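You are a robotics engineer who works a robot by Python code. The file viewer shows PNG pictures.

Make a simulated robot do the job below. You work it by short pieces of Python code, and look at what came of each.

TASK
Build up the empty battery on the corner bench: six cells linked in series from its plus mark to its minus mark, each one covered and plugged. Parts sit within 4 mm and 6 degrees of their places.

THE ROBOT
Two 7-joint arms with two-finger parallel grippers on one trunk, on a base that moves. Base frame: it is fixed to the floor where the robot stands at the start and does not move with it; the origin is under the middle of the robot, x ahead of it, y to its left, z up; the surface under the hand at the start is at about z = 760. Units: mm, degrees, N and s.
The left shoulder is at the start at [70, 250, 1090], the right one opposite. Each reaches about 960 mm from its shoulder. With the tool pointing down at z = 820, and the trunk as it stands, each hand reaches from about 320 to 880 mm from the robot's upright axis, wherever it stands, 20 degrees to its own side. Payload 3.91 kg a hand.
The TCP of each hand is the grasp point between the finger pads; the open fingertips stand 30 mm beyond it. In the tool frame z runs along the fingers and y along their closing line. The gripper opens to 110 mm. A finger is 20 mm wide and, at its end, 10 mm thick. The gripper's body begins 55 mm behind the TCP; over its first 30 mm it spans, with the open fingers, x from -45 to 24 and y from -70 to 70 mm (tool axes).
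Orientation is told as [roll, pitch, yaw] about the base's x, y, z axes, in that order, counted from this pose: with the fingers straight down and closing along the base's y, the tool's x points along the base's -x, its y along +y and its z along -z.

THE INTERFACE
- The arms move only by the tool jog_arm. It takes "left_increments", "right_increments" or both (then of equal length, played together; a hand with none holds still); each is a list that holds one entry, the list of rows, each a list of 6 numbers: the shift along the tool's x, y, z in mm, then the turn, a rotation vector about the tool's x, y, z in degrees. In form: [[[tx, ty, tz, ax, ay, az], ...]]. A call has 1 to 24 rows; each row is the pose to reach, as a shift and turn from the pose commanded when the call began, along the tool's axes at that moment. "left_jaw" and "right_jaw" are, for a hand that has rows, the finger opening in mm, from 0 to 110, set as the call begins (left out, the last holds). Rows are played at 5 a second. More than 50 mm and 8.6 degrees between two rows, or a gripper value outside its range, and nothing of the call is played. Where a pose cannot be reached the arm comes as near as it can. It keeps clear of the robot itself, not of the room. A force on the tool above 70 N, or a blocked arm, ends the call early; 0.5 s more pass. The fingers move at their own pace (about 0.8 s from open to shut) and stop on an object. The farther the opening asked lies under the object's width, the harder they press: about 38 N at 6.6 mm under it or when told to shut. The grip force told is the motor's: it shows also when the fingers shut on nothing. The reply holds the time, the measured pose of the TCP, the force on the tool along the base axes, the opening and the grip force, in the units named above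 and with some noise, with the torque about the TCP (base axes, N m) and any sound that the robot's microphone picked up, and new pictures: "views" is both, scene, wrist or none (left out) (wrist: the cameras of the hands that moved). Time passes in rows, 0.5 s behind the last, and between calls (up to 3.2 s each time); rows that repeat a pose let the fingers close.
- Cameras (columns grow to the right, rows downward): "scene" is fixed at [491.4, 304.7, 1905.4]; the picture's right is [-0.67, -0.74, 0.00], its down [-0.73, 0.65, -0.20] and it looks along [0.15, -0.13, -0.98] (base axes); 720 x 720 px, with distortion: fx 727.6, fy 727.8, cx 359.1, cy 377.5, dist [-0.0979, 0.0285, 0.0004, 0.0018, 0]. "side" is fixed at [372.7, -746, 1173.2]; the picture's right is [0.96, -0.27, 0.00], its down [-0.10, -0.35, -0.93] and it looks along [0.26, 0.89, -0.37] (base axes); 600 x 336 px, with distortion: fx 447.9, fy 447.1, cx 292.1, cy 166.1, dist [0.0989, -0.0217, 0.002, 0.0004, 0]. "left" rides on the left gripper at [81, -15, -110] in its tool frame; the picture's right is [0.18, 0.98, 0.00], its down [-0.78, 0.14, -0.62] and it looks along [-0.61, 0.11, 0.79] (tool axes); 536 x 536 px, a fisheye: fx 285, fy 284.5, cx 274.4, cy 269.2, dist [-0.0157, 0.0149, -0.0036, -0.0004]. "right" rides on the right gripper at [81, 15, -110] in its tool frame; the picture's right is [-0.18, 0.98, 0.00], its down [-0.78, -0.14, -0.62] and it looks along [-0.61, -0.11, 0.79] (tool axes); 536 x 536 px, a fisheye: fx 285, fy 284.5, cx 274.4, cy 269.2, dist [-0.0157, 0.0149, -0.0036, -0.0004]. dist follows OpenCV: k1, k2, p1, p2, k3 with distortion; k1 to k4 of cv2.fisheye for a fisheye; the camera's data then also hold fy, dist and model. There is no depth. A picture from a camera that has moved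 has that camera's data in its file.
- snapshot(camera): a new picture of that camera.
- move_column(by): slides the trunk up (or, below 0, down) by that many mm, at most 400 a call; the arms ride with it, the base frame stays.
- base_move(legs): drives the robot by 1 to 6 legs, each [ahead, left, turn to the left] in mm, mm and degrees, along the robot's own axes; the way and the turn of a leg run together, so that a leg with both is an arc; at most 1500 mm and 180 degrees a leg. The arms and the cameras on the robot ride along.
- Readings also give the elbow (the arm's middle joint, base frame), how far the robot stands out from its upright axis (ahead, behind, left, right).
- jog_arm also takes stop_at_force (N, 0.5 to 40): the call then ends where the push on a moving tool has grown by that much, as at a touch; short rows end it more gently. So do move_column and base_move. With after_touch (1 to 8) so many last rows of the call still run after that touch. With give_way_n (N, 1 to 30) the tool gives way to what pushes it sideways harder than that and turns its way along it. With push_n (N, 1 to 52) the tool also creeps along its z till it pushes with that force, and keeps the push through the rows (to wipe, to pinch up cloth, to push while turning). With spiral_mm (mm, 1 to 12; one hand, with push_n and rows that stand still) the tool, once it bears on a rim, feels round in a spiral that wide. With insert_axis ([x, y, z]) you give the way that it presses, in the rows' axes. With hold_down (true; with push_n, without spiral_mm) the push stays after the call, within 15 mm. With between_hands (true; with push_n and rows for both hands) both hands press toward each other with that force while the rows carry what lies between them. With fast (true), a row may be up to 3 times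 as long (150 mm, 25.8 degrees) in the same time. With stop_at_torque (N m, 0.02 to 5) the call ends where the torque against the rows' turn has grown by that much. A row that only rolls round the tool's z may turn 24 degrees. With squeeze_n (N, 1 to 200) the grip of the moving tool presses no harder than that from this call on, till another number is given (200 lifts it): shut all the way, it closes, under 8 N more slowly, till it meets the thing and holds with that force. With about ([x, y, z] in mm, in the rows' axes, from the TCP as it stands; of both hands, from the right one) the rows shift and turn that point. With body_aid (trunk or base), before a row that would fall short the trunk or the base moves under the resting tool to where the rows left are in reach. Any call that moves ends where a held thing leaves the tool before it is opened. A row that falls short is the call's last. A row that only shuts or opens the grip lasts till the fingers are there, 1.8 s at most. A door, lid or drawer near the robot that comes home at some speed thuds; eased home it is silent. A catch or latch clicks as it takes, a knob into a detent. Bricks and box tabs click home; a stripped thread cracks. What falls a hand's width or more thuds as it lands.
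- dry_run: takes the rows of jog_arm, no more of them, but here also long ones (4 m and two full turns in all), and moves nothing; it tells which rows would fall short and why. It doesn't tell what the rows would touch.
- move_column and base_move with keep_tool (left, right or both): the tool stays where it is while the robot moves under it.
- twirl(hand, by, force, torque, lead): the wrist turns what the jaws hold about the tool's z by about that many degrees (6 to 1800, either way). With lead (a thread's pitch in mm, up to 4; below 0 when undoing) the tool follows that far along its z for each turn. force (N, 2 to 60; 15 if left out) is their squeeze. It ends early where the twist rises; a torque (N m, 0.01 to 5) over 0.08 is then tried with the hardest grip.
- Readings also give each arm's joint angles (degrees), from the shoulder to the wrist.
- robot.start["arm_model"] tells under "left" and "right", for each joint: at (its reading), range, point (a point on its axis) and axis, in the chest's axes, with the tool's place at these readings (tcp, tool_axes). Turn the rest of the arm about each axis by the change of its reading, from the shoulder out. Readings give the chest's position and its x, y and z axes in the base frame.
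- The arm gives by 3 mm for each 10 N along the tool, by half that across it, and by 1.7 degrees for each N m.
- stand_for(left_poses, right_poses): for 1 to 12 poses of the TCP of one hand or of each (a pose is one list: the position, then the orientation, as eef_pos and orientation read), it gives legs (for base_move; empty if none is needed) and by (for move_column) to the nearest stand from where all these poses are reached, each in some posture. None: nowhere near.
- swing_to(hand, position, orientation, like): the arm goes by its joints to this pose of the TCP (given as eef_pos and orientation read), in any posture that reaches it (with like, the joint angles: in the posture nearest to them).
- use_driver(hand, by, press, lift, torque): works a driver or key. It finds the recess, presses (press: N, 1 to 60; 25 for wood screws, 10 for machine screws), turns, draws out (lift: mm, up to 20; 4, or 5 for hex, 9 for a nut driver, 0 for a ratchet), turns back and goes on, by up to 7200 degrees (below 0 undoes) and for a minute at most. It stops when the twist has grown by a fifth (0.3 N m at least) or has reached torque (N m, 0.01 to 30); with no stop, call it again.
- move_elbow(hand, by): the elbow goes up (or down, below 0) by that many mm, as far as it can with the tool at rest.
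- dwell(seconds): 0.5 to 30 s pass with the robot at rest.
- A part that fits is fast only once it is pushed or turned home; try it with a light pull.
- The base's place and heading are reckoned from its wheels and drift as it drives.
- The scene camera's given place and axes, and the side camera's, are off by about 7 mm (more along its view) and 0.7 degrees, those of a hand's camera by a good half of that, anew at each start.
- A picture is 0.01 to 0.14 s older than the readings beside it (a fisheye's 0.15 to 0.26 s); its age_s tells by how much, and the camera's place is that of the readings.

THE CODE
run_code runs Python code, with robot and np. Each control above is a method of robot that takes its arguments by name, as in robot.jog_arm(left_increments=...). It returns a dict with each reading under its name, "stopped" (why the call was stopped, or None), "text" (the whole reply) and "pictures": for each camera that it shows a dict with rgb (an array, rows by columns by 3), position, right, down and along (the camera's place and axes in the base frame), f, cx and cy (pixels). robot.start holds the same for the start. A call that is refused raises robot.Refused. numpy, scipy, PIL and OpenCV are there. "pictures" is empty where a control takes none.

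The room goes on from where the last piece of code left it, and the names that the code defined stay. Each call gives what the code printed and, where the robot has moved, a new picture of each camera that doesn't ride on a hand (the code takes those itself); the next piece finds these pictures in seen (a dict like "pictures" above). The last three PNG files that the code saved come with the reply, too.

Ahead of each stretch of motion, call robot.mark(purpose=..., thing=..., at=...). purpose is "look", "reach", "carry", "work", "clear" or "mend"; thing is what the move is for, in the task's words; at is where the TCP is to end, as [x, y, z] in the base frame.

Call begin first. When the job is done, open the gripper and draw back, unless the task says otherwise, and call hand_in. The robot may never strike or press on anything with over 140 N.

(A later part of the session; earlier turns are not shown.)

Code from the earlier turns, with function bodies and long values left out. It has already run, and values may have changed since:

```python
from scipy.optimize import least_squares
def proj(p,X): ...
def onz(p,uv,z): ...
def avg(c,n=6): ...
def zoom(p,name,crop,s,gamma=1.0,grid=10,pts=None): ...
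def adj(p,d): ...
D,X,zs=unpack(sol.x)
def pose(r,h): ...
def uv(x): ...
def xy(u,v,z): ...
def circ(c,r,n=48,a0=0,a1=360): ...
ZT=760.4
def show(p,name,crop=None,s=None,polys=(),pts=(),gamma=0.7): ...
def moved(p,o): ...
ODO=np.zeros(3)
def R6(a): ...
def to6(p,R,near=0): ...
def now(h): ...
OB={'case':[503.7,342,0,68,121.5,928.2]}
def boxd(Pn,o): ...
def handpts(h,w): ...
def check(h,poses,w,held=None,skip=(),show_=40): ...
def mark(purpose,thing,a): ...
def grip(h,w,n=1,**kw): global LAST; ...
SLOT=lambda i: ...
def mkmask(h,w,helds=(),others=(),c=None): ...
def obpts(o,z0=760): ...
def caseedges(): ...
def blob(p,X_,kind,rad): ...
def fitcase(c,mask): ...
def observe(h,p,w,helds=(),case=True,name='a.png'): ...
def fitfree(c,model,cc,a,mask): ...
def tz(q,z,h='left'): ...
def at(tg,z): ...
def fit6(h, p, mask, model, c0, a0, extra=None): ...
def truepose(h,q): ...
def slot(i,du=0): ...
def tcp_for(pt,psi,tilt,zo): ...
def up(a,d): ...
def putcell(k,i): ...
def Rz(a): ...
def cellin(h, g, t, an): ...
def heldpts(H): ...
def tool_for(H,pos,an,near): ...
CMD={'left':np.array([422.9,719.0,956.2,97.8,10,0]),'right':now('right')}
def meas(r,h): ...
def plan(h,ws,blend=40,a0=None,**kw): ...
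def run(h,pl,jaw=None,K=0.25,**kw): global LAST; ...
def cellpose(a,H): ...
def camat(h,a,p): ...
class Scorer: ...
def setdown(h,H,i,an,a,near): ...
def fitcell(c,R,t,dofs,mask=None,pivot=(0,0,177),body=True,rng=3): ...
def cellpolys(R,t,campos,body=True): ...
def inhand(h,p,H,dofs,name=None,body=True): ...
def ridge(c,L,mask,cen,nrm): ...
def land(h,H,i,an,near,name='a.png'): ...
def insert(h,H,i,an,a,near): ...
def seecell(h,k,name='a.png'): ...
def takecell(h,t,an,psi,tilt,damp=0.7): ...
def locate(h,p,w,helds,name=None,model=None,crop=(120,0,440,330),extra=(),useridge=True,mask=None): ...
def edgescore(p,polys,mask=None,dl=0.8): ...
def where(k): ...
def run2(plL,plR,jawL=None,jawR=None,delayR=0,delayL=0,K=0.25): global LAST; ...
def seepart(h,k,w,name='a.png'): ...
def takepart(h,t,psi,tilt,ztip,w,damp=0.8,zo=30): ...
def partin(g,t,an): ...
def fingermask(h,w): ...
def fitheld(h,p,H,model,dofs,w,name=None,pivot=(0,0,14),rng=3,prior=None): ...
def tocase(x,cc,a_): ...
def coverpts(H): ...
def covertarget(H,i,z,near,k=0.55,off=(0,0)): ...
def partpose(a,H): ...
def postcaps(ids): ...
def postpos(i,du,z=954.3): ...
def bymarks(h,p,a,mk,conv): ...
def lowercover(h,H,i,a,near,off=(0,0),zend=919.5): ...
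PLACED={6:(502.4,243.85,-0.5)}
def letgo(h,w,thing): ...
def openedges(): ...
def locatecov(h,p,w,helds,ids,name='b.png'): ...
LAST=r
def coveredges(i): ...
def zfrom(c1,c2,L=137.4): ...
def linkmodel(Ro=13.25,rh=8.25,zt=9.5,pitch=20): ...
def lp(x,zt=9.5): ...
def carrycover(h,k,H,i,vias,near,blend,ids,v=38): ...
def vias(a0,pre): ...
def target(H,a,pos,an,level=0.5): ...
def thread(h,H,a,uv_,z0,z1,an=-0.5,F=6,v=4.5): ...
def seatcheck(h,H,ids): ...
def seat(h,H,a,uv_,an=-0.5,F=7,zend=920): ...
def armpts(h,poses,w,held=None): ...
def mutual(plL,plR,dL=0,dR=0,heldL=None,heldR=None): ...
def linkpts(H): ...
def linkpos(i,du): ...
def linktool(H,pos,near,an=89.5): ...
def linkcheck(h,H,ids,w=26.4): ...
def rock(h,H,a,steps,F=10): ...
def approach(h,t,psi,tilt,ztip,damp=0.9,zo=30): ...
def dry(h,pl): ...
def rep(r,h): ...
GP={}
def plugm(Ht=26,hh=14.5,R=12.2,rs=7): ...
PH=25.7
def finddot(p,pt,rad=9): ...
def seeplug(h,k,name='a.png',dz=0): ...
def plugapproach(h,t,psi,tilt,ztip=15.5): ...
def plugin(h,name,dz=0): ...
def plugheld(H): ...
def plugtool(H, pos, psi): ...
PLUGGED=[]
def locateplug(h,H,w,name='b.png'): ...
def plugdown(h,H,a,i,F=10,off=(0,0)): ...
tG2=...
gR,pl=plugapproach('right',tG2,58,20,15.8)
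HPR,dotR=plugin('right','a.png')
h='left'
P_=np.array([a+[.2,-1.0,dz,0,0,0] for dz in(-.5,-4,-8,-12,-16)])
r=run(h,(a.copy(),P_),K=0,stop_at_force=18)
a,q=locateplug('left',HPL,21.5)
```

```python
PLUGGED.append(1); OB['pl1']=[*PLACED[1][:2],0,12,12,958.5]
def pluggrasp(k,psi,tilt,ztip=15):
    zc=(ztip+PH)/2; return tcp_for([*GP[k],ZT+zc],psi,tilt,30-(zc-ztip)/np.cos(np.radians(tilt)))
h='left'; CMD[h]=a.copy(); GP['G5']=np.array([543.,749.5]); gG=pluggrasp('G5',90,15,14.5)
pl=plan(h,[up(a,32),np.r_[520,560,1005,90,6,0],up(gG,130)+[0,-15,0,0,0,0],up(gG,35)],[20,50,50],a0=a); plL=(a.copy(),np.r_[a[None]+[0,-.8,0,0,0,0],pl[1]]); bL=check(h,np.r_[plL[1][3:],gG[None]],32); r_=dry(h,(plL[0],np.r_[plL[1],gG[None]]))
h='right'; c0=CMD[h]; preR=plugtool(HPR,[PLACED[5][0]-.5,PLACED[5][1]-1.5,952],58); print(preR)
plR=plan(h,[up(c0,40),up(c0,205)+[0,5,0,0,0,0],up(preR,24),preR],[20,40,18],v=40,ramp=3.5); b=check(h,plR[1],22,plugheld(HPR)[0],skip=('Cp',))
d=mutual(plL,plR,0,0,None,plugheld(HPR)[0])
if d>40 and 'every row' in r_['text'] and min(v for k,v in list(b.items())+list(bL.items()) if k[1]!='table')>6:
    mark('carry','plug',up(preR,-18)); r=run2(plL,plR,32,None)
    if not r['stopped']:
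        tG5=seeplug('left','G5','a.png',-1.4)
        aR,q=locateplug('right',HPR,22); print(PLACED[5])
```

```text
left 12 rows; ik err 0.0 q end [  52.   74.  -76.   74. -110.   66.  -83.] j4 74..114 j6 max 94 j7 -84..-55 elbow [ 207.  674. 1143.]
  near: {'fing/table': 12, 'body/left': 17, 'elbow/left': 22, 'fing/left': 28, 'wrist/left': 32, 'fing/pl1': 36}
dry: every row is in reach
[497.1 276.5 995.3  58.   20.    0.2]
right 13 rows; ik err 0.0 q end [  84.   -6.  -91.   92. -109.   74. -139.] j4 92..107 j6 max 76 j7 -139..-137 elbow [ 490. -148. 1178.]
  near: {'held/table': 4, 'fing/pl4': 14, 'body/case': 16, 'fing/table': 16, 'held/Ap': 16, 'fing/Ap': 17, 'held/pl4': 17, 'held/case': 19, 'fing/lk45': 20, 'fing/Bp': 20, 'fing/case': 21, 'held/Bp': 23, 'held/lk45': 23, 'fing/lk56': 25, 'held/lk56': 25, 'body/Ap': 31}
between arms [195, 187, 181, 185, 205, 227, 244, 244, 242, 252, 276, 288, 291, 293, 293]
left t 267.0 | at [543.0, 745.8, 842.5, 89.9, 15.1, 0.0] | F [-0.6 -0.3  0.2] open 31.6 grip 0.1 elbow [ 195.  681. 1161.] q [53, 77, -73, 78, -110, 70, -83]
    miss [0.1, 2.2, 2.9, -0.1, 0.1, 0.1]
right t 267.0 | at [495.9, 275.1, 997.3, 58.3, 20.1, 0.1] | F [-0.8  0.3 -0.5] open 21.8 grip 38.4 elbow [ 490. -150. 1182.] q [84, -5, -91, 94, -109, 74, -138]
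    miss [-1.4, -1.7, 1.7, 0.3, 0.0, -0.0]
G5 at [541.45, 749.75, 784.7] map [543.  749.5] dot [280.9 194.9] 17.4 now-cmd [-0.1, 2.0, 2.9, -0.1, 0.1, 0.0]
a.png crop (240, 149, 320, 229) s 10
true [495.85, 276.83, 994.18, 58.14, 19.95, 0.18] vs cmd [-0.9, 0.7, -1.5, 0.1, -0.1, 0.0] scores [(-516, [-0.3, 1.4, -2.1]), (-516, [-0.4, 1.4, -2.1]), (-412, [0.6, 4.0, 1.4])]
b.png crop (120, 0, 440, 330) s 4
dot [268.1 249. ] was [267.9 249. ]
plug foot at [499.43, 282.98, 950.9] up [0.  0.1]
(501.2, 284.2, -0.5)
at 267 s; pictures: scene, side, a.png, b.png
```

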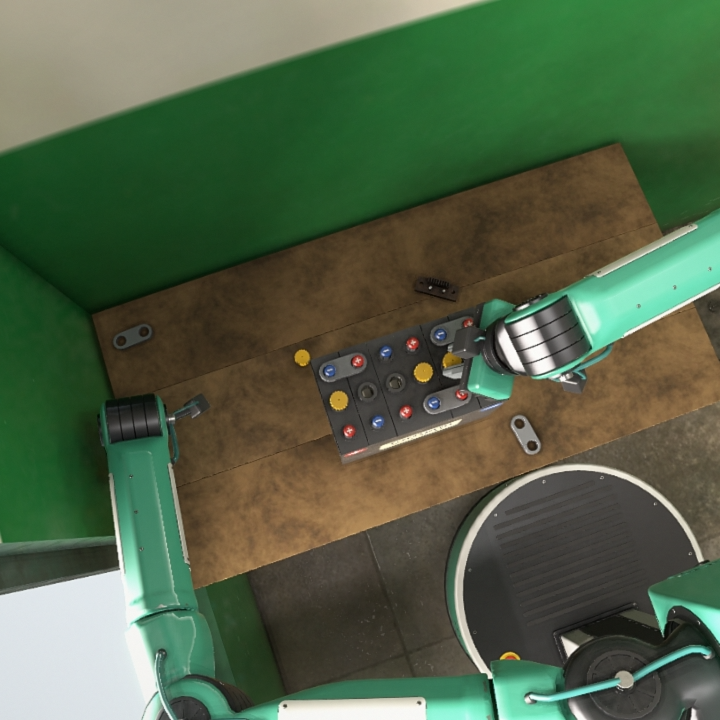

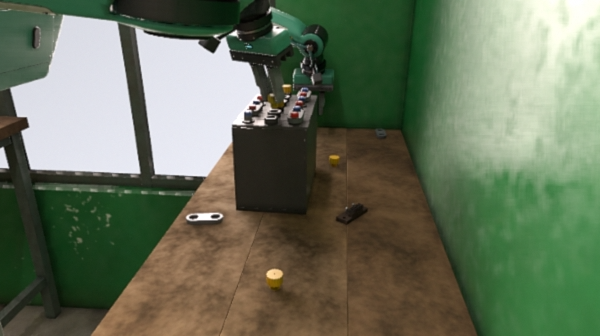

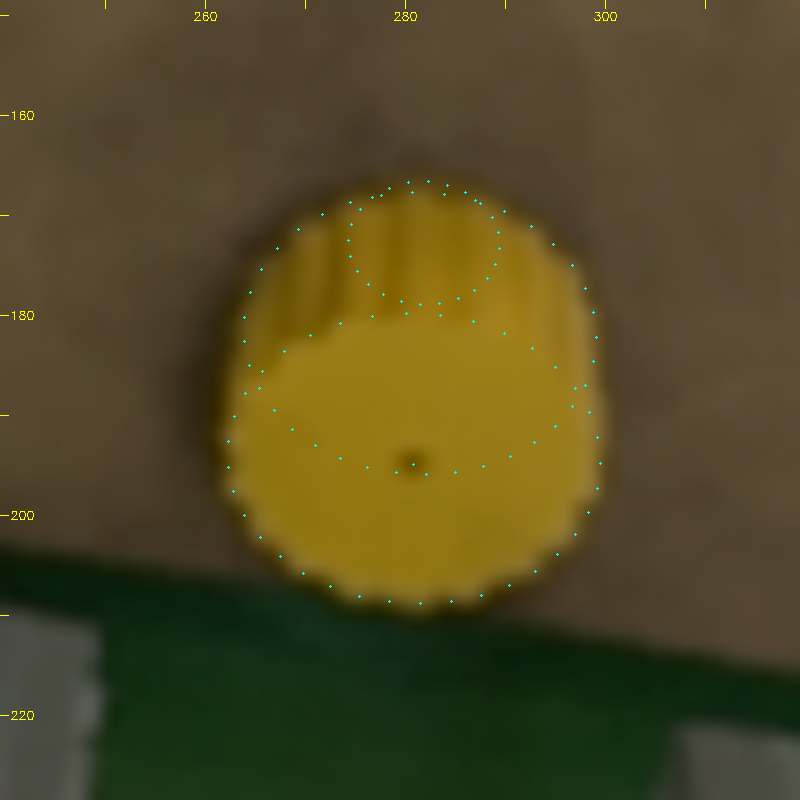

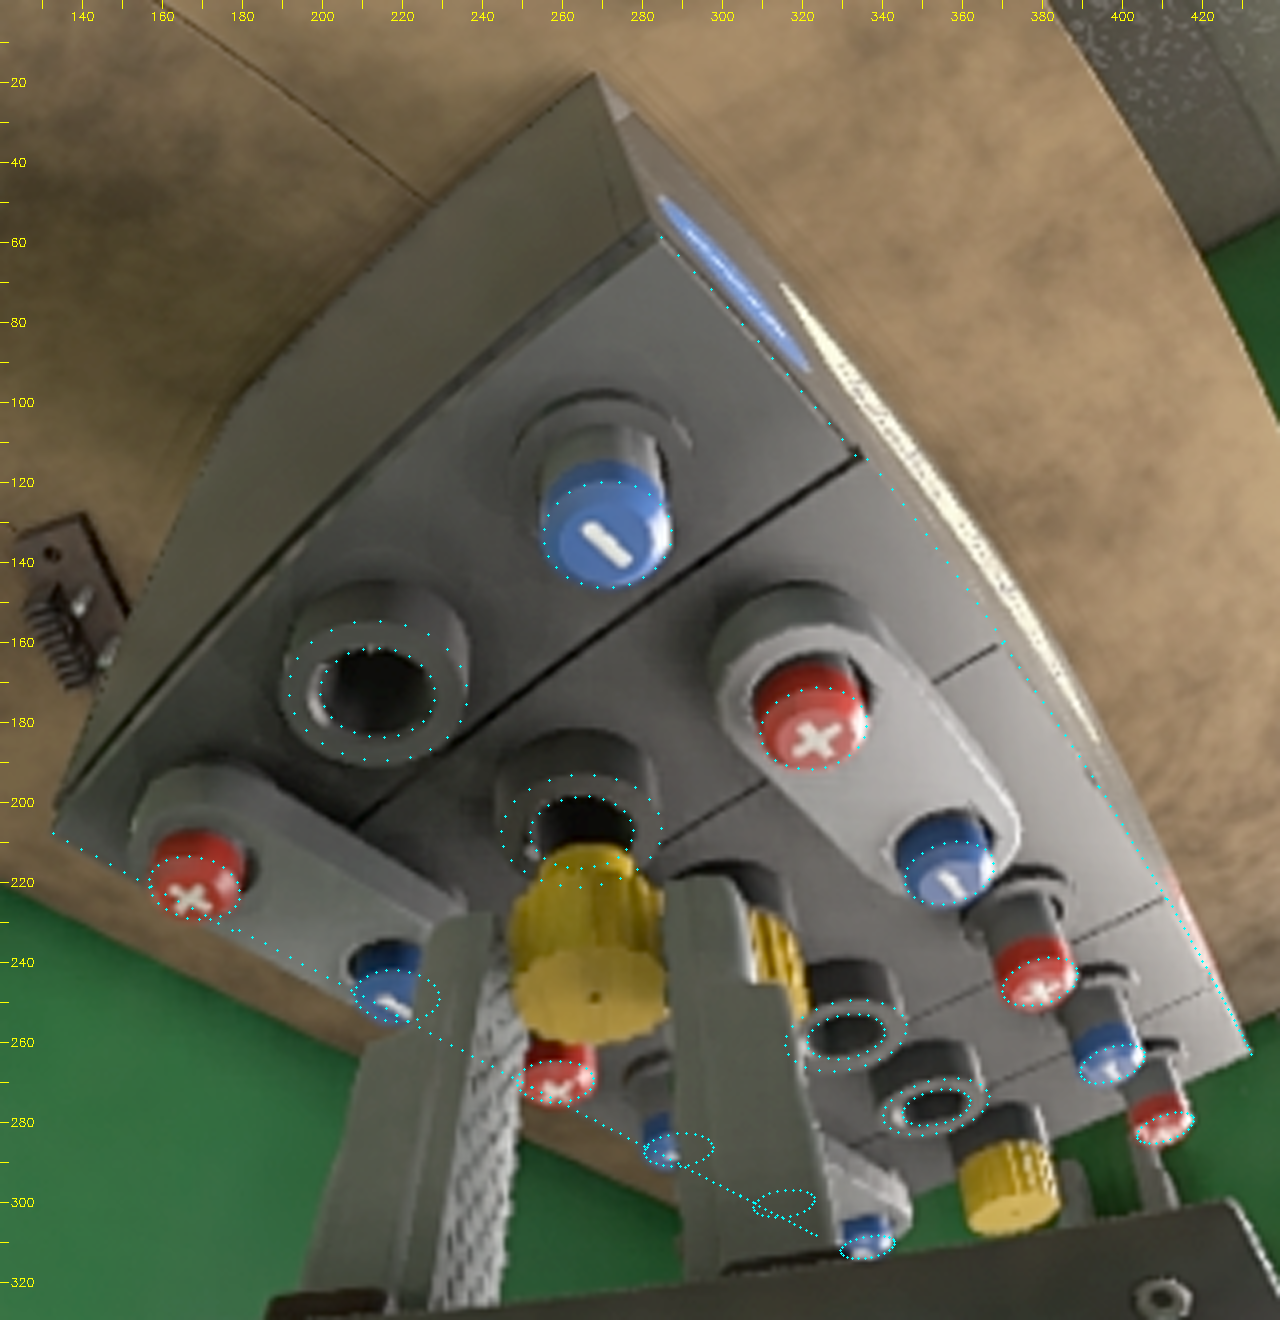

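```python
def plugdown(h,H,a,i,F=17,off=(0,0)):
    CMD[h]=a.copy(); foot=a[:3]+uv(R6(a)@H[1]); d=np.r_[np.array(PLACED[i][:2])+off-foot[:2],0,0,0,0]
    z0=max(min(foot[2]-0.5,946.5),944.5)
    P_=np.array([a+d+[0,0,z-foot[2],0,0,0] for z in(z0,943,939.5,936,932,928,924)])
    r=run(h,(a.copy(),P_),K=0,stop_at_force=F); CMD[h][2]=meas(r,h)[2]-2; return r
r=plugdown('right',HPR,aR,5)
aR,q=locateplug('right',HPR,22)
gG,pl=plugapproach('left',tG5,90,15,14.5); b=check('left',pl[1],32)
mark('reach','plug',gG); r=run('left',pl,32); r=grip('left',0)
HPL,dotL=plugin('left','a.png',-1.4)
```

```text
right t 268.7 | at [497.1, 278.1, 991.0, 58.3, 20.4, 0.5] | F [0.3 0.1 0.5] open 21.8 grip 37.9 elbow [ 487. -147. 1182.] q [84, -5, -92, 93, -110, 73, -138]
    ["stopped in row 6 (right hand): the force on the tool changed by as much as was asked; the commanded pose now lies on the row's line, as far along as the tool got"]
    miss [-0.7, -0.1, 22.8, 0.2, 0.4, 0.3]
true [498.99, 279.19, 986.7, 58.12, 20.26, 0.4] vs cmd [1.4, 1.2, -1.4, -0.0, 0.3, 0.2] scores [(-509, [1.7, 1.2, -2.4]), (-509, [1.7, 1.2, -2.4]), (-508, [1.7, 1.2, -2.4])]
b.png crop (120, 0, 440, 330) s 4
dot [268.  249.2] was [267.9 249. ]
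plug foot at [502.84, 285.46, 943.45] up [-0.3 -0.1]
left 6 rows; ik err 0.0 q end [  50.   73.  -74.   74. -111.   66.  -83.] j4 74..77 j6 max 70 j7 -83..-83 elbow [ 206.  676. 1141.]
  near: {'fing/table': 9, 'body/left': 16, 'fing/left': 28, 'elbow/left': 30, 'wrist/left': 31}
left t 270.5 | at [541.9, 744.0, 802.8, 89.9, 15.1, 0.1] | F [ 0.1 -1.   0.1] open 31.6 grip 0.0 elbow [ 203.  676. 1146.] q [50, 74, -74, 75, -111, 66, -82]
    miss [0.2, 1.5, 1.7, -0.2, 0.1, 0.1]
left t 271.2 | at [540.5, 742.2, 802.6, 90.0, 15.0, 0.1] | F [-0.1  0.3  0.3] open 22.2 grip 37.8 elbow [ 203.  676. 1146.] q [50, 74, -74, 75, -111, 66, -82]
    ['left_mean force: [0.3, -0.21, 0.05]']
left plug origin in tool [6.92, -0.36, 43.32] dot [275.  240.8] 11.9
a.png crop (234, 192, 314, 272) s 10
at 271 s; pictures: scene, side, b.png, a.png
```

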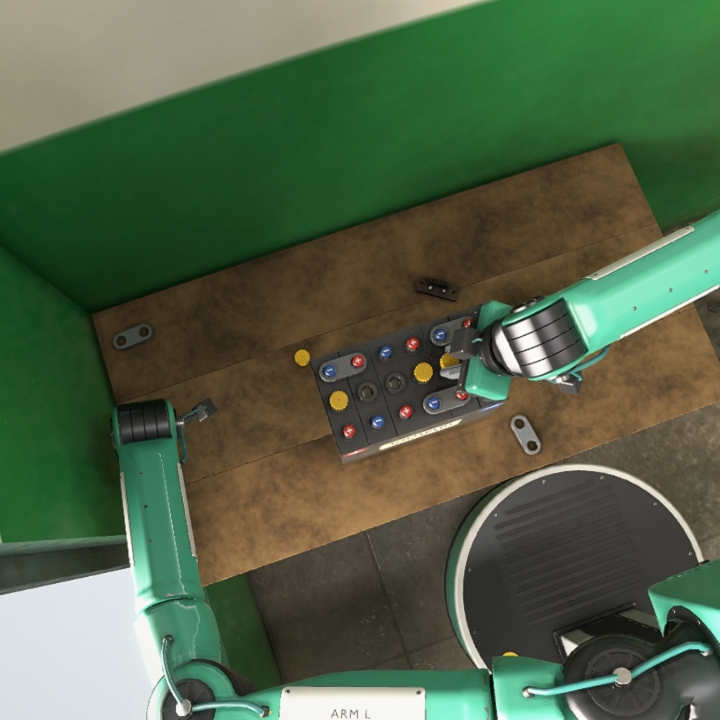

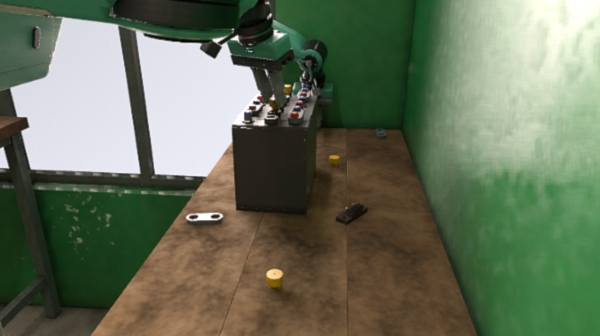

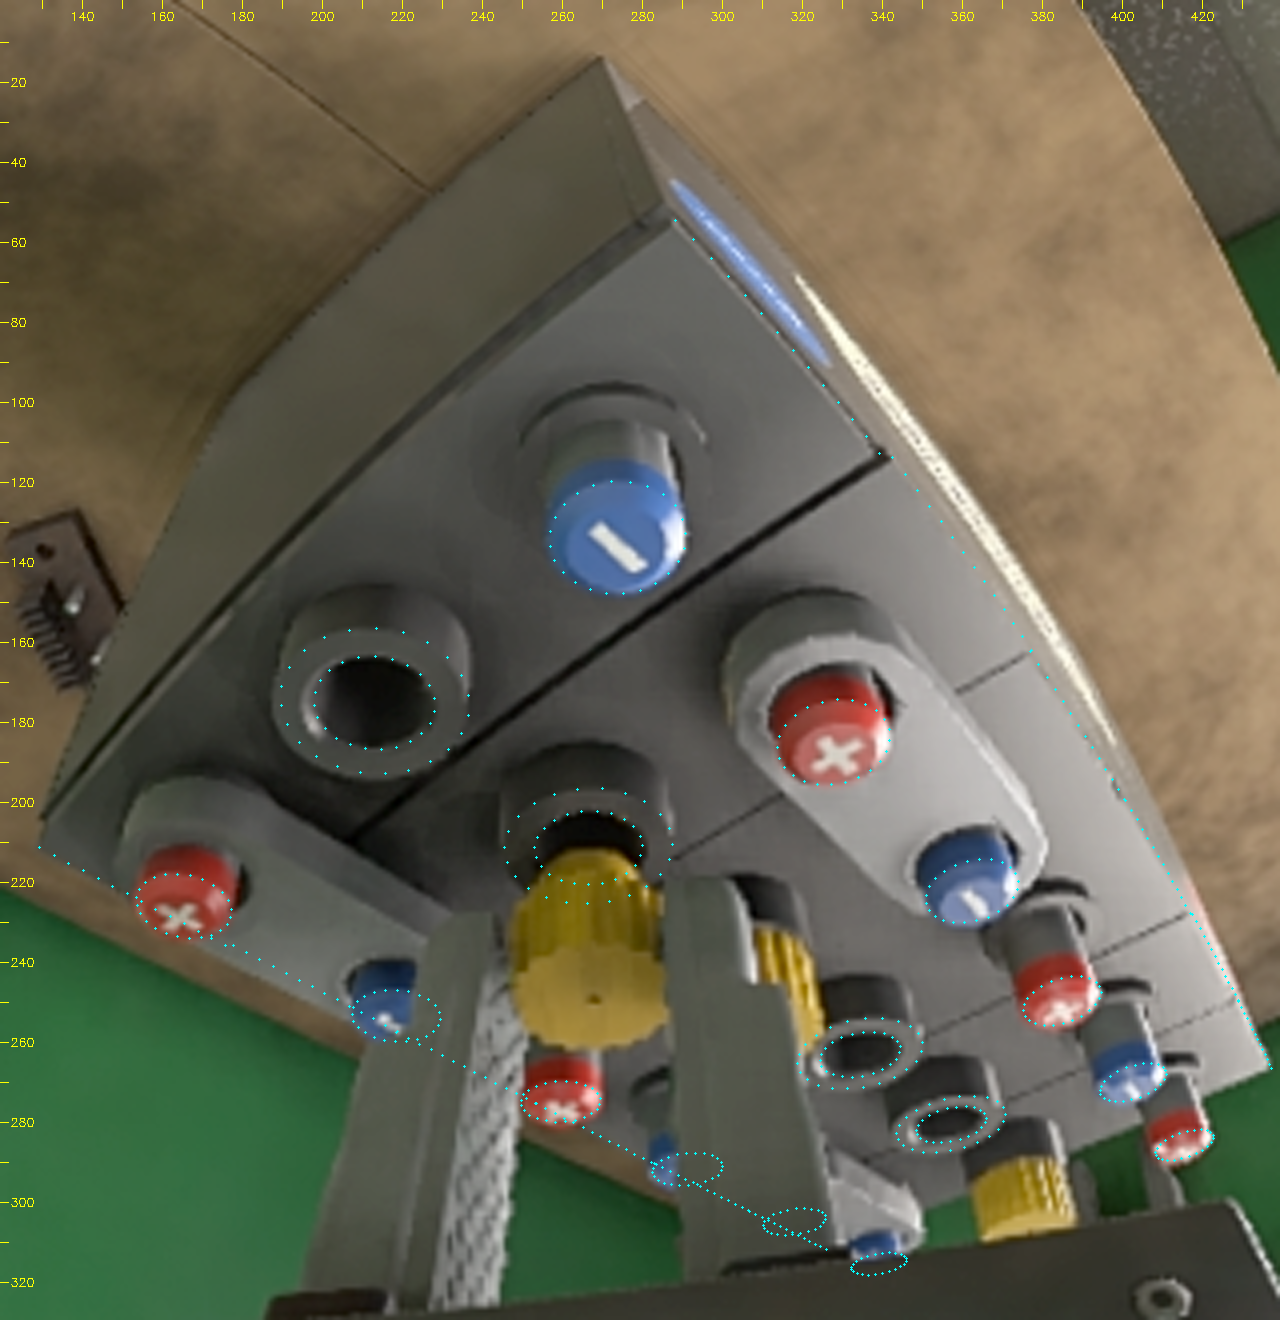

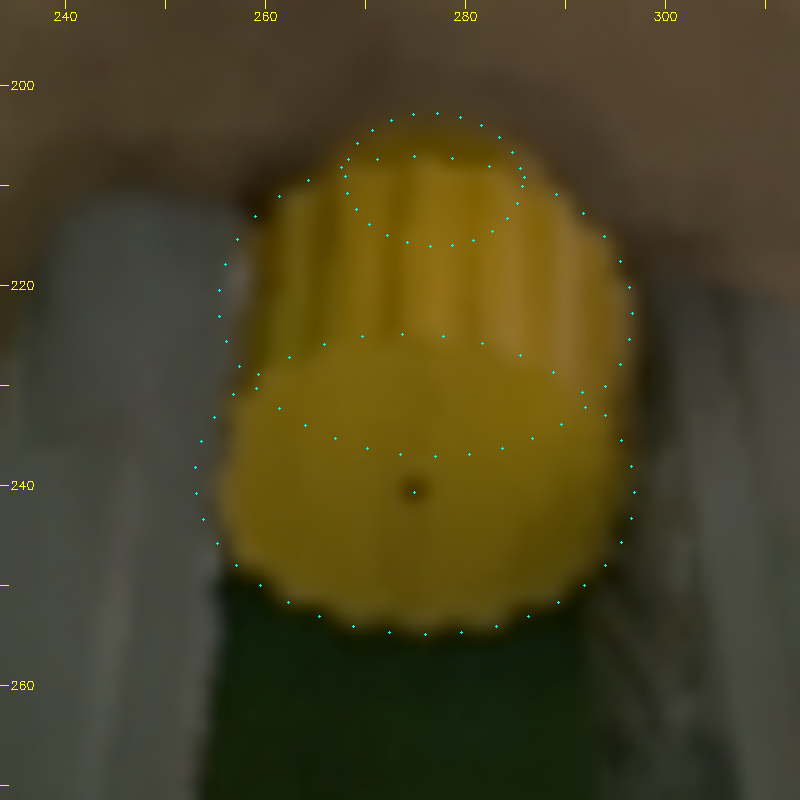

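```python
cs=moved(adj(avg('scene',24),D['scene']),ODO)
top=aR[:3]+uv(R6(aR)@(HPR[1]+HPR[0]@[0,0,PH])); print('held top est',top)
pol=[circ(xy(*PLACED[4][:2],958.5),11.5,37)[:-1],circ(xy(*PLACED[1][:2],958.5),11.5,37)[:-1],circ(xy(*top),11.5,37)[:-1]]+postcaps([4,5,3])
show(cs,'a.png',(405,335,470,395),20,pol,gamma=.7)
p=avg('right',24); q=camat('right',aR,p)
show(q,'b.png',(235,180,300,270),14,[xy(*aR[:3])+(HPR[1]+m@HPR[0].T)@R6(aR).T for m in plugm(PH,14,11.3,5.3)]+coveredges(5)[2:],gamma=.55)
zoom(avg('side',24),'c.png',(258,85,298,125),28,0.7,5)
```

```text
held top est [502.7 285.4 969.2]
a.png crop (405, 335, 470, 395) s 20
b.png crop (235, 180, 300, 270) s 14
at 271 s; pictures: a.png, b.png, c.png
```

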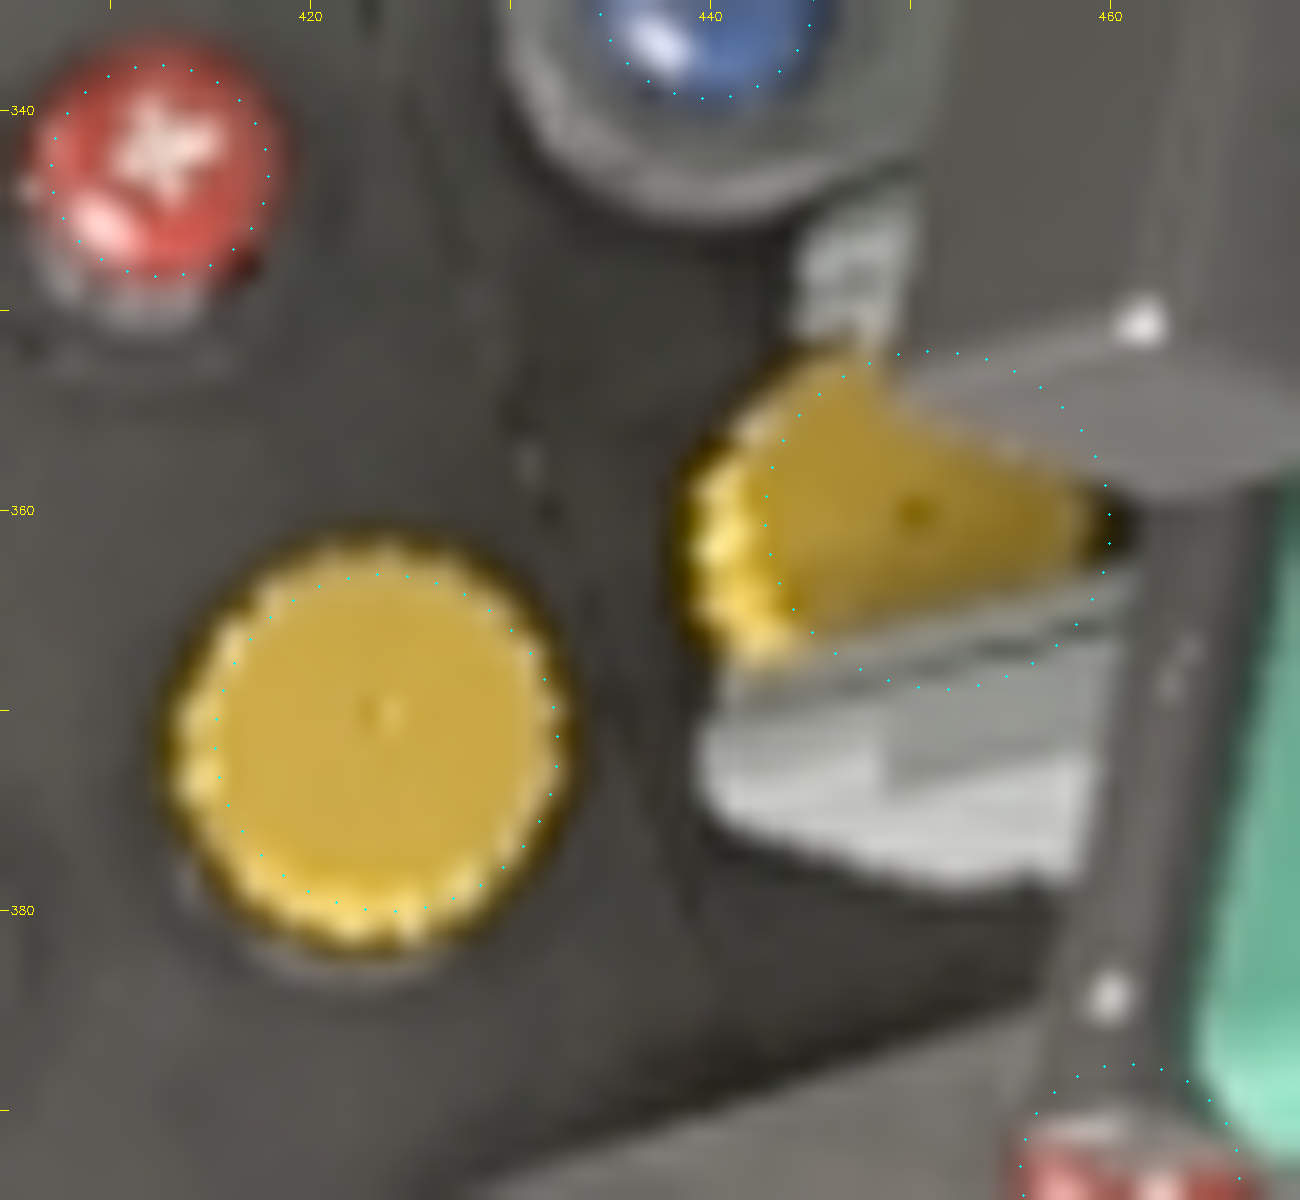

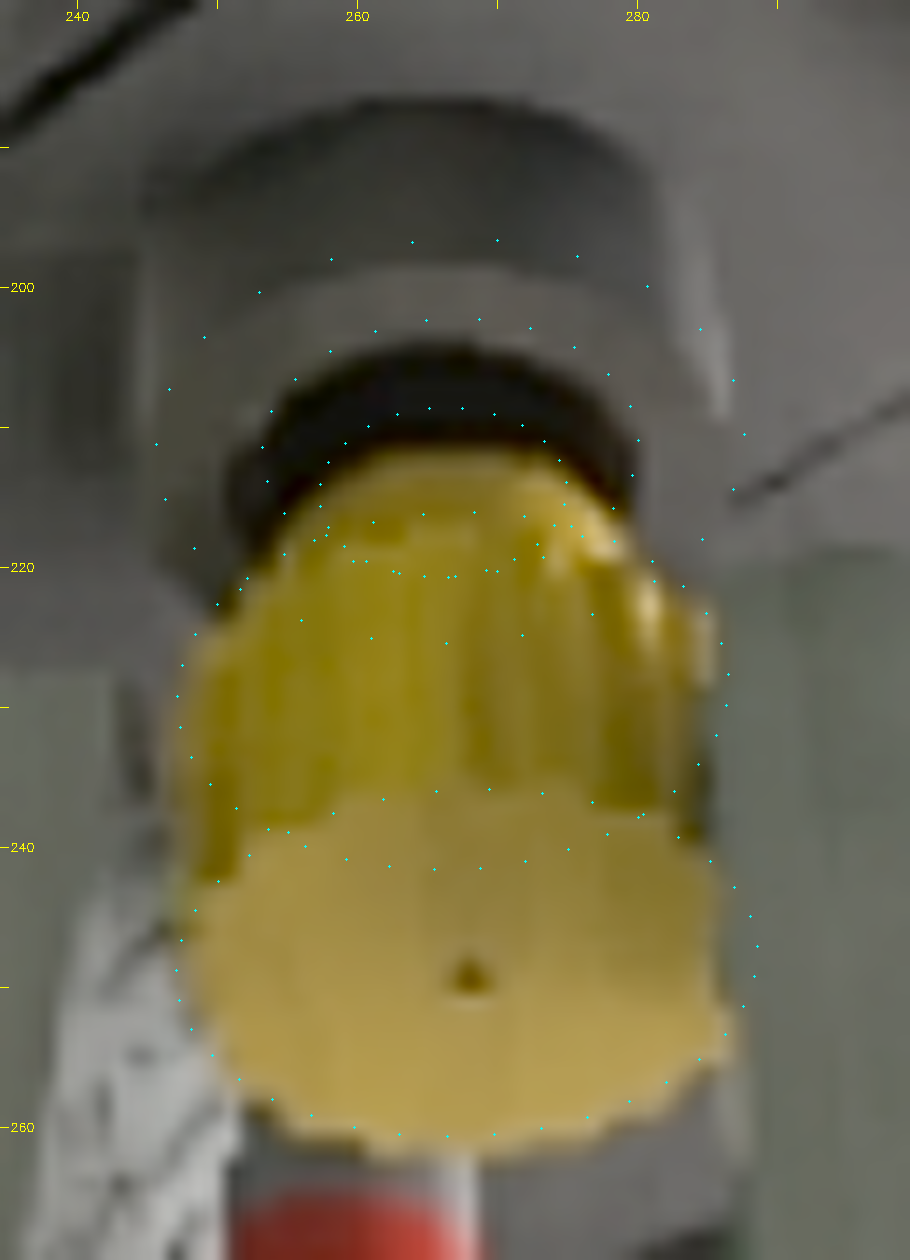

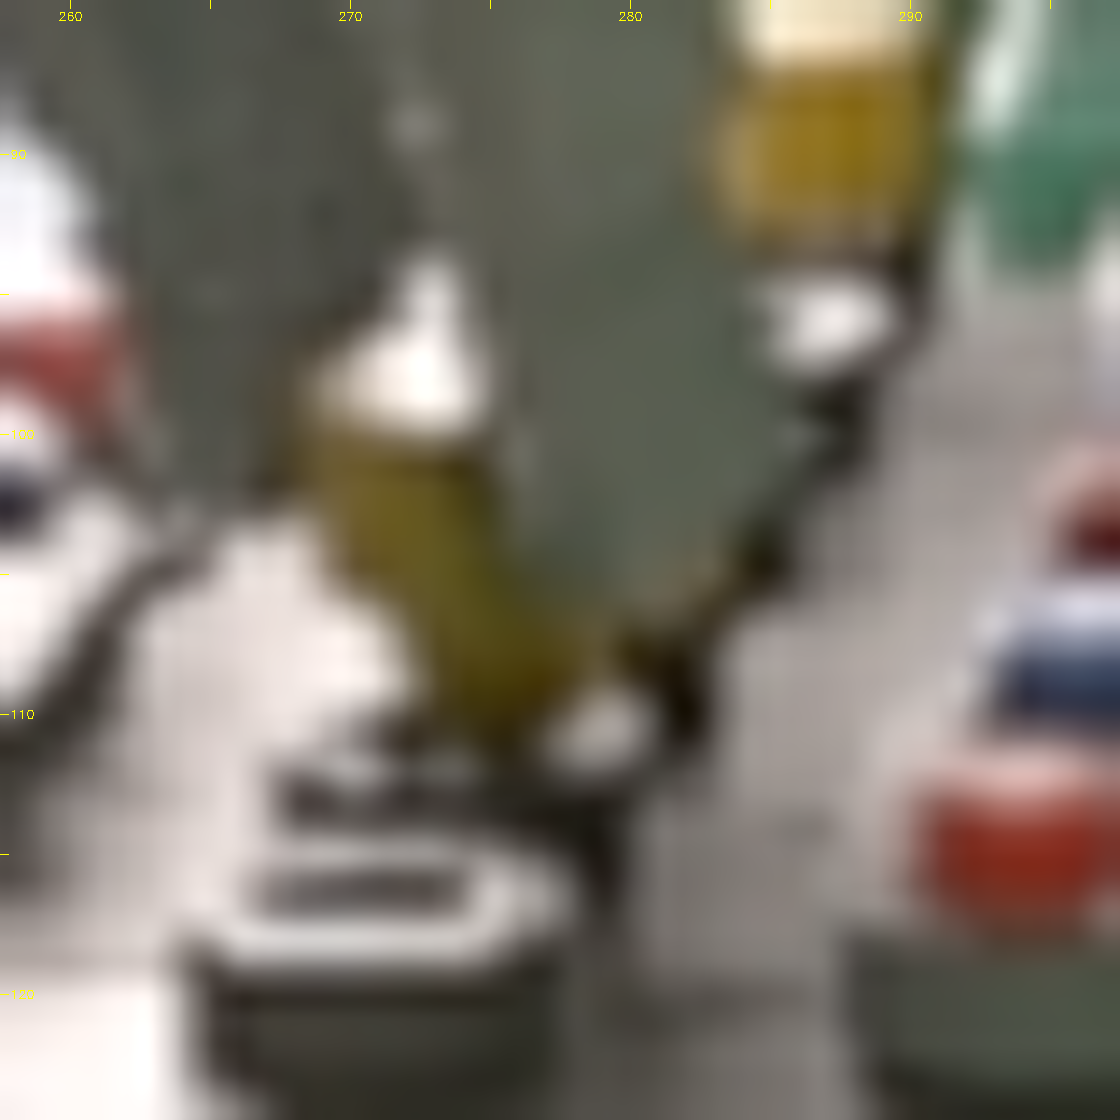

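```python
import inspect
a,q=locateplug('right',HPR,22,'b.png')
print(a.round(2), now('right').round(2))
```

```text
true [497.55, 278.62, 986.62, 58.04, 20.31, 0.37] vs cmd [-0.1, 0.6, -1.5, -0.1, 0.4, 0.2] scores [(-496, [0.3, 0.8, -2.5]), (-496, [0.3, 0.8, -2.4]), (-403, [1.4, 3.4, 1.3])]
b.png crop (120, 0, 440, 330) s 4
dot [268.  249.2] was [267.9 249. ]
plug foot at [501.41, 284.93, 943.38] up [-0.3 -0.2]
[497.6 278.6 986.6  58.   20.3   0.4] [497.  277.8 991.   58.3  20.3   0.5]
at 271 s; pictures: b.png
```

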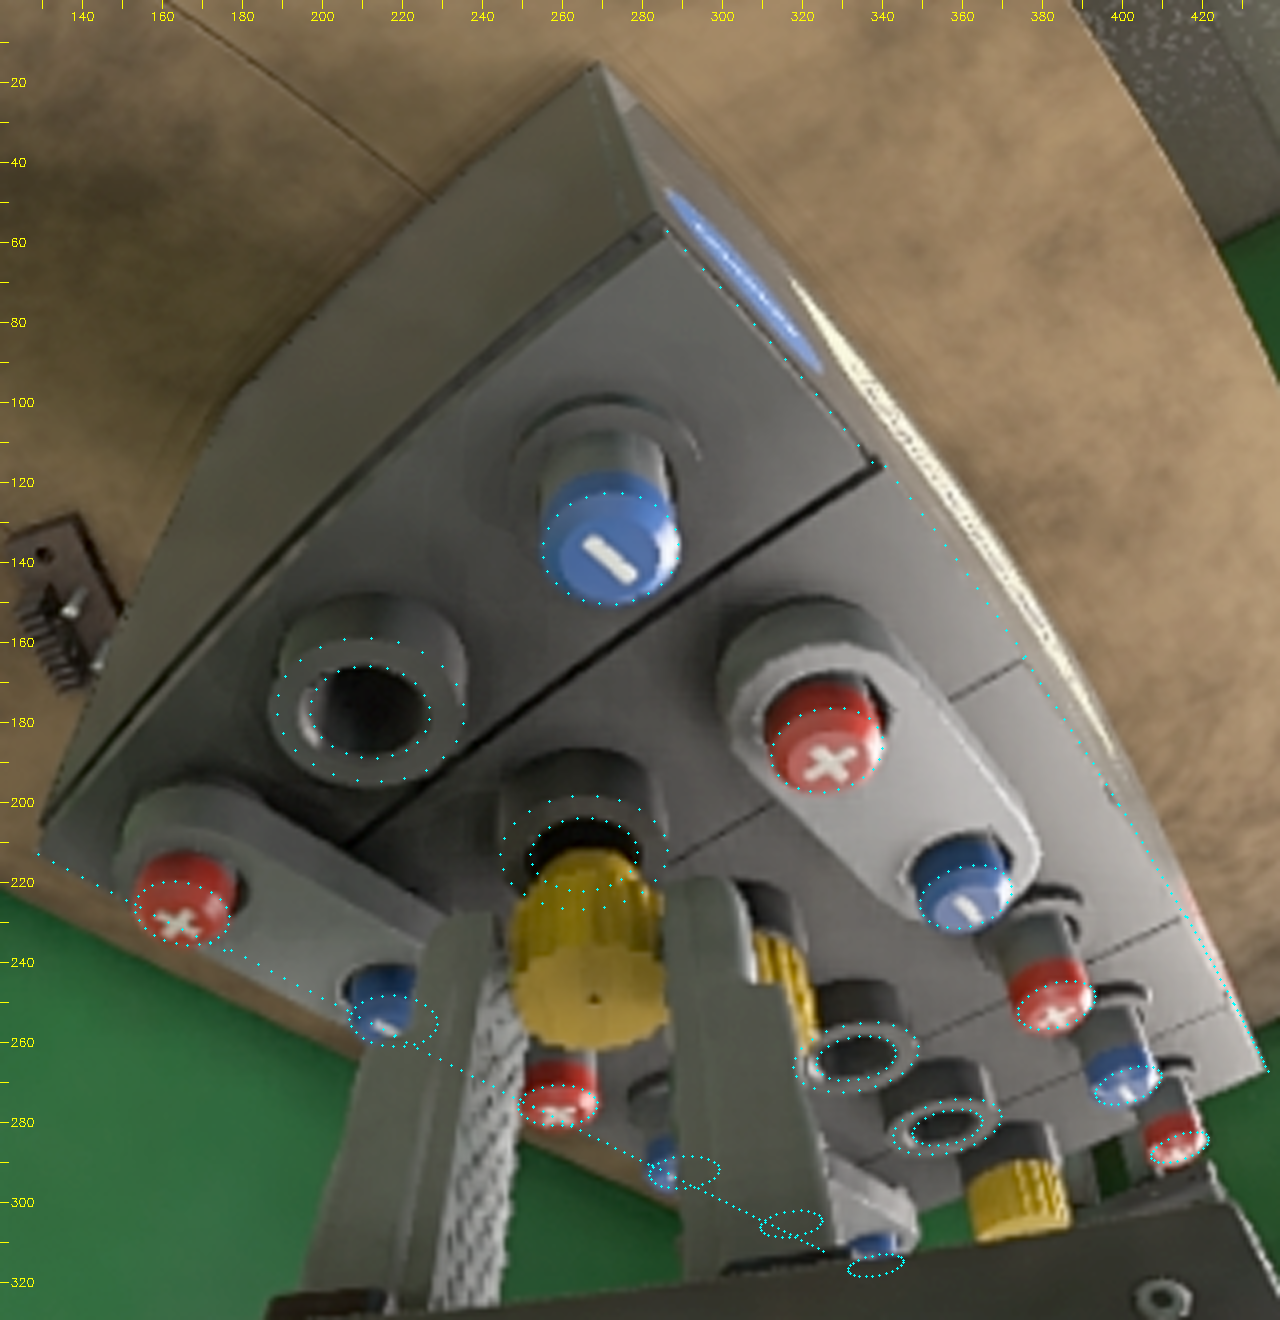

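```python
p=avg('right',16)
zoom(p,'a.png',(235,178,305,268),12,0.6)
print(np.mean([now('right') for i in range(12)],0).round(2), np.std([now('right') for i in range(12)],0).round(2))
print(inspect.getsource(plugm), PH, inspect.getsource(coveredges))
ps=avg('side',12); c=adj(ps,D['side']) if 'side' in D else ps
pt=proj(c,xy(501.2,284.2,950))[0]; print(pt)
x0,y0=int(pt[0])-40,int(pt[1])-35
zoom(ps,'c.png',(x0,y0,x0+80,y0+60),12,0.7,pts=proj(c,np.array([xy(501.2,284.2,943),xy(501.9,243.5,943)])))
```

```text
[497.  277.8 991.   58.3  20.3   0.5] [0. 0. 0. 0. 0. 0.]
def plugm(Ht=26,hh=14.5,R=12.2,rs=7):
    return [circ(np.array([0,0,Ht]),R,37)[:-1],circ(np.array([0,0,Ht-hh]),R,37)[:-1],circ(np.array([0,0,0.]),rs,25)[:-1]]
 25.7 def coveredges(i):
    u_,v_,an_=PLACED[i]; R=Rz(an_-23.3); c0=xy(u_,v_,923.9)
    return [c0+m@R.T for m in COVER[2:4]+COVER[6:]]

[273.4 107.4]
at 271 s; pictures: a.png, c.png
```

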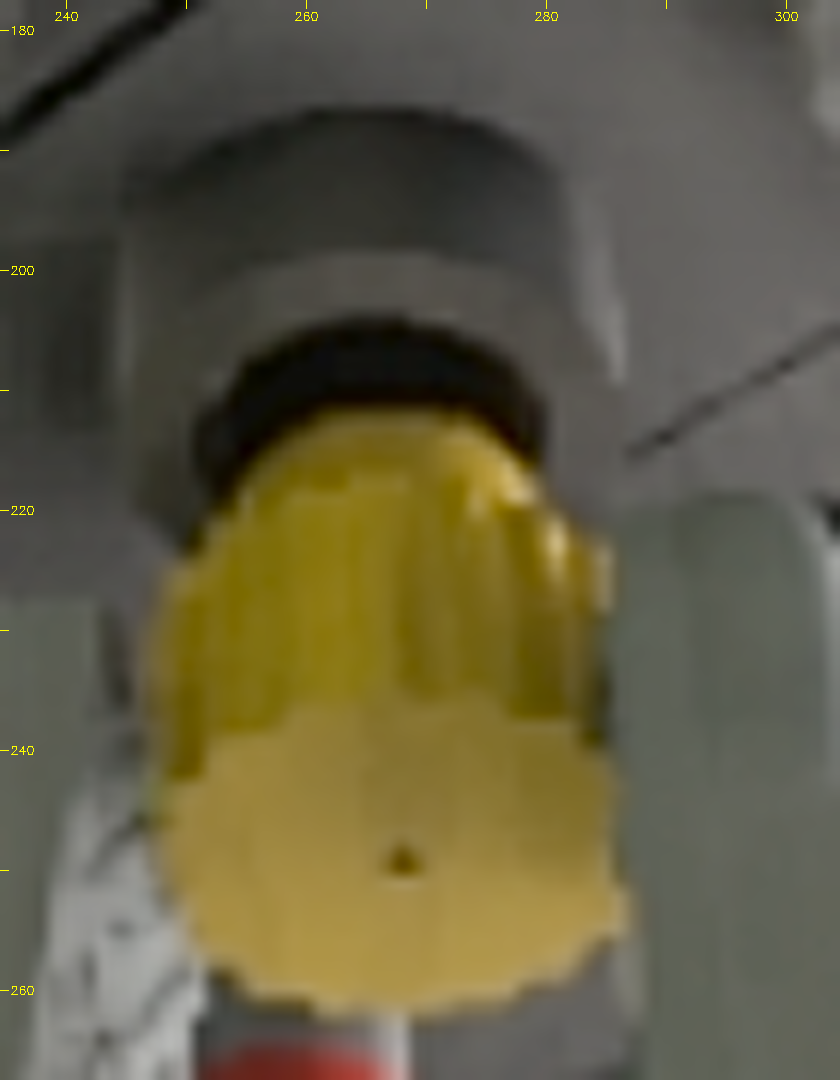

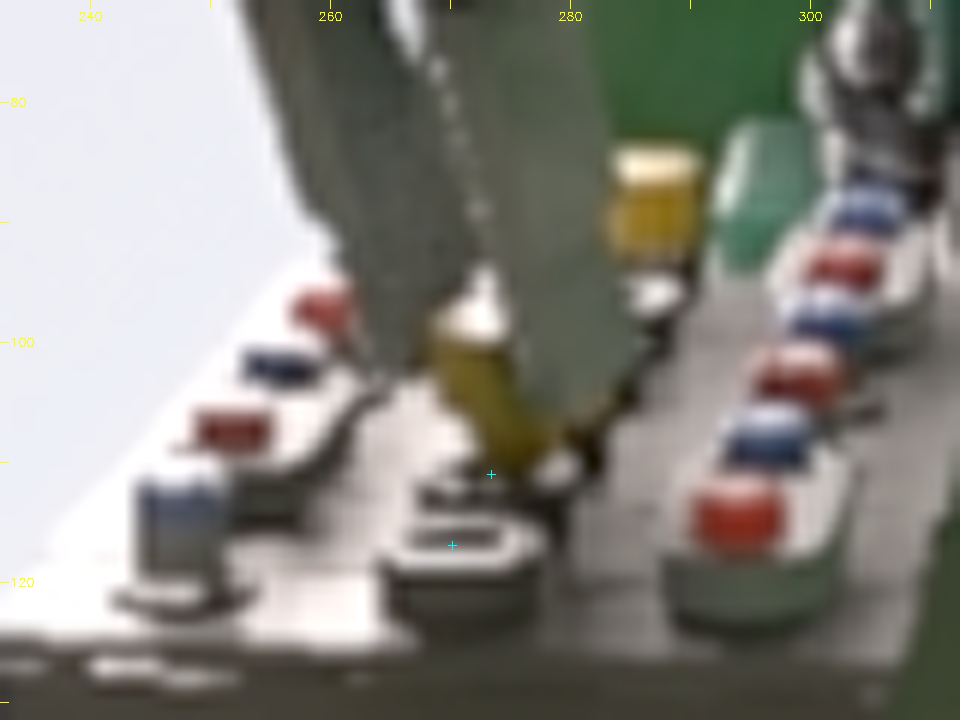

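```python
c=camat('right',aR,p)
P_=np.array([[265.3,204],[250.5,215.5],[280,213],[256,207.5],[275,206.5],[266.5,211.4],[256,217],[277,216],[260,213.3],[273,212.5]])
W=uv(onz(c,P_,943.))[:,:2]; print(W.round(1))
def cfit(W,r=None):
    f=lambda x:np.linalg.norm(W-x[:2],axis=1)-(x[2] if r is None else r)
    return least_squares(f,np.r_[W.mean(0)+[2,3],7]).x
b=cfit(W[:5]); s=cfit(W[5:]); print('bore',b,'stem',s, cfit(W[5:],6.3), cfit(W[5:],7))
print(to6(*pose(LAST,'right'),58),LAST['time'])
print(LAST['text'])
```

```text
[[497.2 278.7]
 [510.2 279.6]
 [496.2 290.5]
 [503.1 277. ]
 [494.6 284.2]
 [501.  283.8]
 [508.8 282.9]
 [499.2 291.2]
 [504.8 282.3]
 [498.9 287.2]]
bore [503.4 285.5   8.9] stem [505.5 288.9   6.8] [505.1 288.4   7. ] [505.7 289.1   7. ]
[496.8 277.4 989.2  58.3  20.3   0.3] 271.2
time: 271.2
left_eef_pos: [791.7, 466.7, 802.9]
left_orientation: [-0.1, -14.9, 66.6]
left_force: [0.0, 0.3, 0.3]
left_mean force: [0.3, -0.21, 0.05]
left_torque: [0.03, -0.01, 0.0]
left_opening: 22.2
left_gripper_force: 37.8
left_joint angles: [50.1, 74.2, -74.0, 75.1, -111.0, 66.3, -82.5]
left_elbow: [454.1, 540.1, 1146.3]
right_eef_pos: [566.0, 58.3, 989.2]
right_orientation: [-0.3, -20.3, 35.0]
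right_force: [0.4, -0.7, -0.1]
right_mean force: [0.2, 0.07, 0.67]
right_torque: [-0.01, 0.0, -0.02]
right_opening: 21.8
right_gripper_force: 38.0
right_joint angles: [83.9, -5.2, -92.2, 93.1, -110.1, 73.4, -137.9]
right_elbow: [389.7, -329.6, 1182.6]
left joints allow a turn about the tool's z of: [90.0, -260.0]
trunk travel left (down, up): [-658.0, 282.0]
robot x, y, heading: [45.3, 33.6, -23.7]
stands out: [567.0, 290.0, 728.0, 311.0]
chest position: [48.5, 33.9, 1222.6]
chest axes: [[0.9156, -0.4021, -0.0034], [0.4021, 0.9156, -0.0027], [0.0042, 0.0011, 1.0]]
at 271 s; pictures: none, as the robot has not moved
```

```python
h='right'; a0=aR.copy(); CMD[h]=aR.copy()
t=a0+[-2.0,-3.3,1.0,0,0,0]
mark('mend','plug',t)
r=run(h,(a0,np.array([a0+[-0.7,-1.1,1.2,0,0,0],t])),K=0)
p=avg('right',16); zoom(p,'a.png',(235,178,305,268),12,0.6)
a,q=locateplug('right',HPR,22,'b.png')
```

```text
right t 272.0 | at [495.1, 274.0, 990.6, 58.2, 20.4, 0.3] | F [ 0.8 -0.9 -0.1] open 21.8 grip 37.9 elbow [ 489. -156. 1181.] q [84, -5, -92, 94, -110, 74, -138]
    miss [-2.0, -1.9, 2.2, 0.2, 0.1, -0.1]
true [495.98, 275.92, 987.54, 58.17, 20.36, 0.27] vs cmd [-1.0, 0.0, -0.2, 0.1, 0.1, -0.1] scores [(-477, [-0.0, 1.0, -1.3]), (-477, [-0.0, 1.0, -1.3]), (-477, [-0.0, 1.0, -1.3])]
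b.png crop (120, 0, 440, 330) s 4
dot [268.1 249.2] was [267.9 249. ]
plug foot at [499.77, 282.31, 944.31] up [-0.3 -0.3]
at 272 s; pictures: scene, side, a.png, b.png
```

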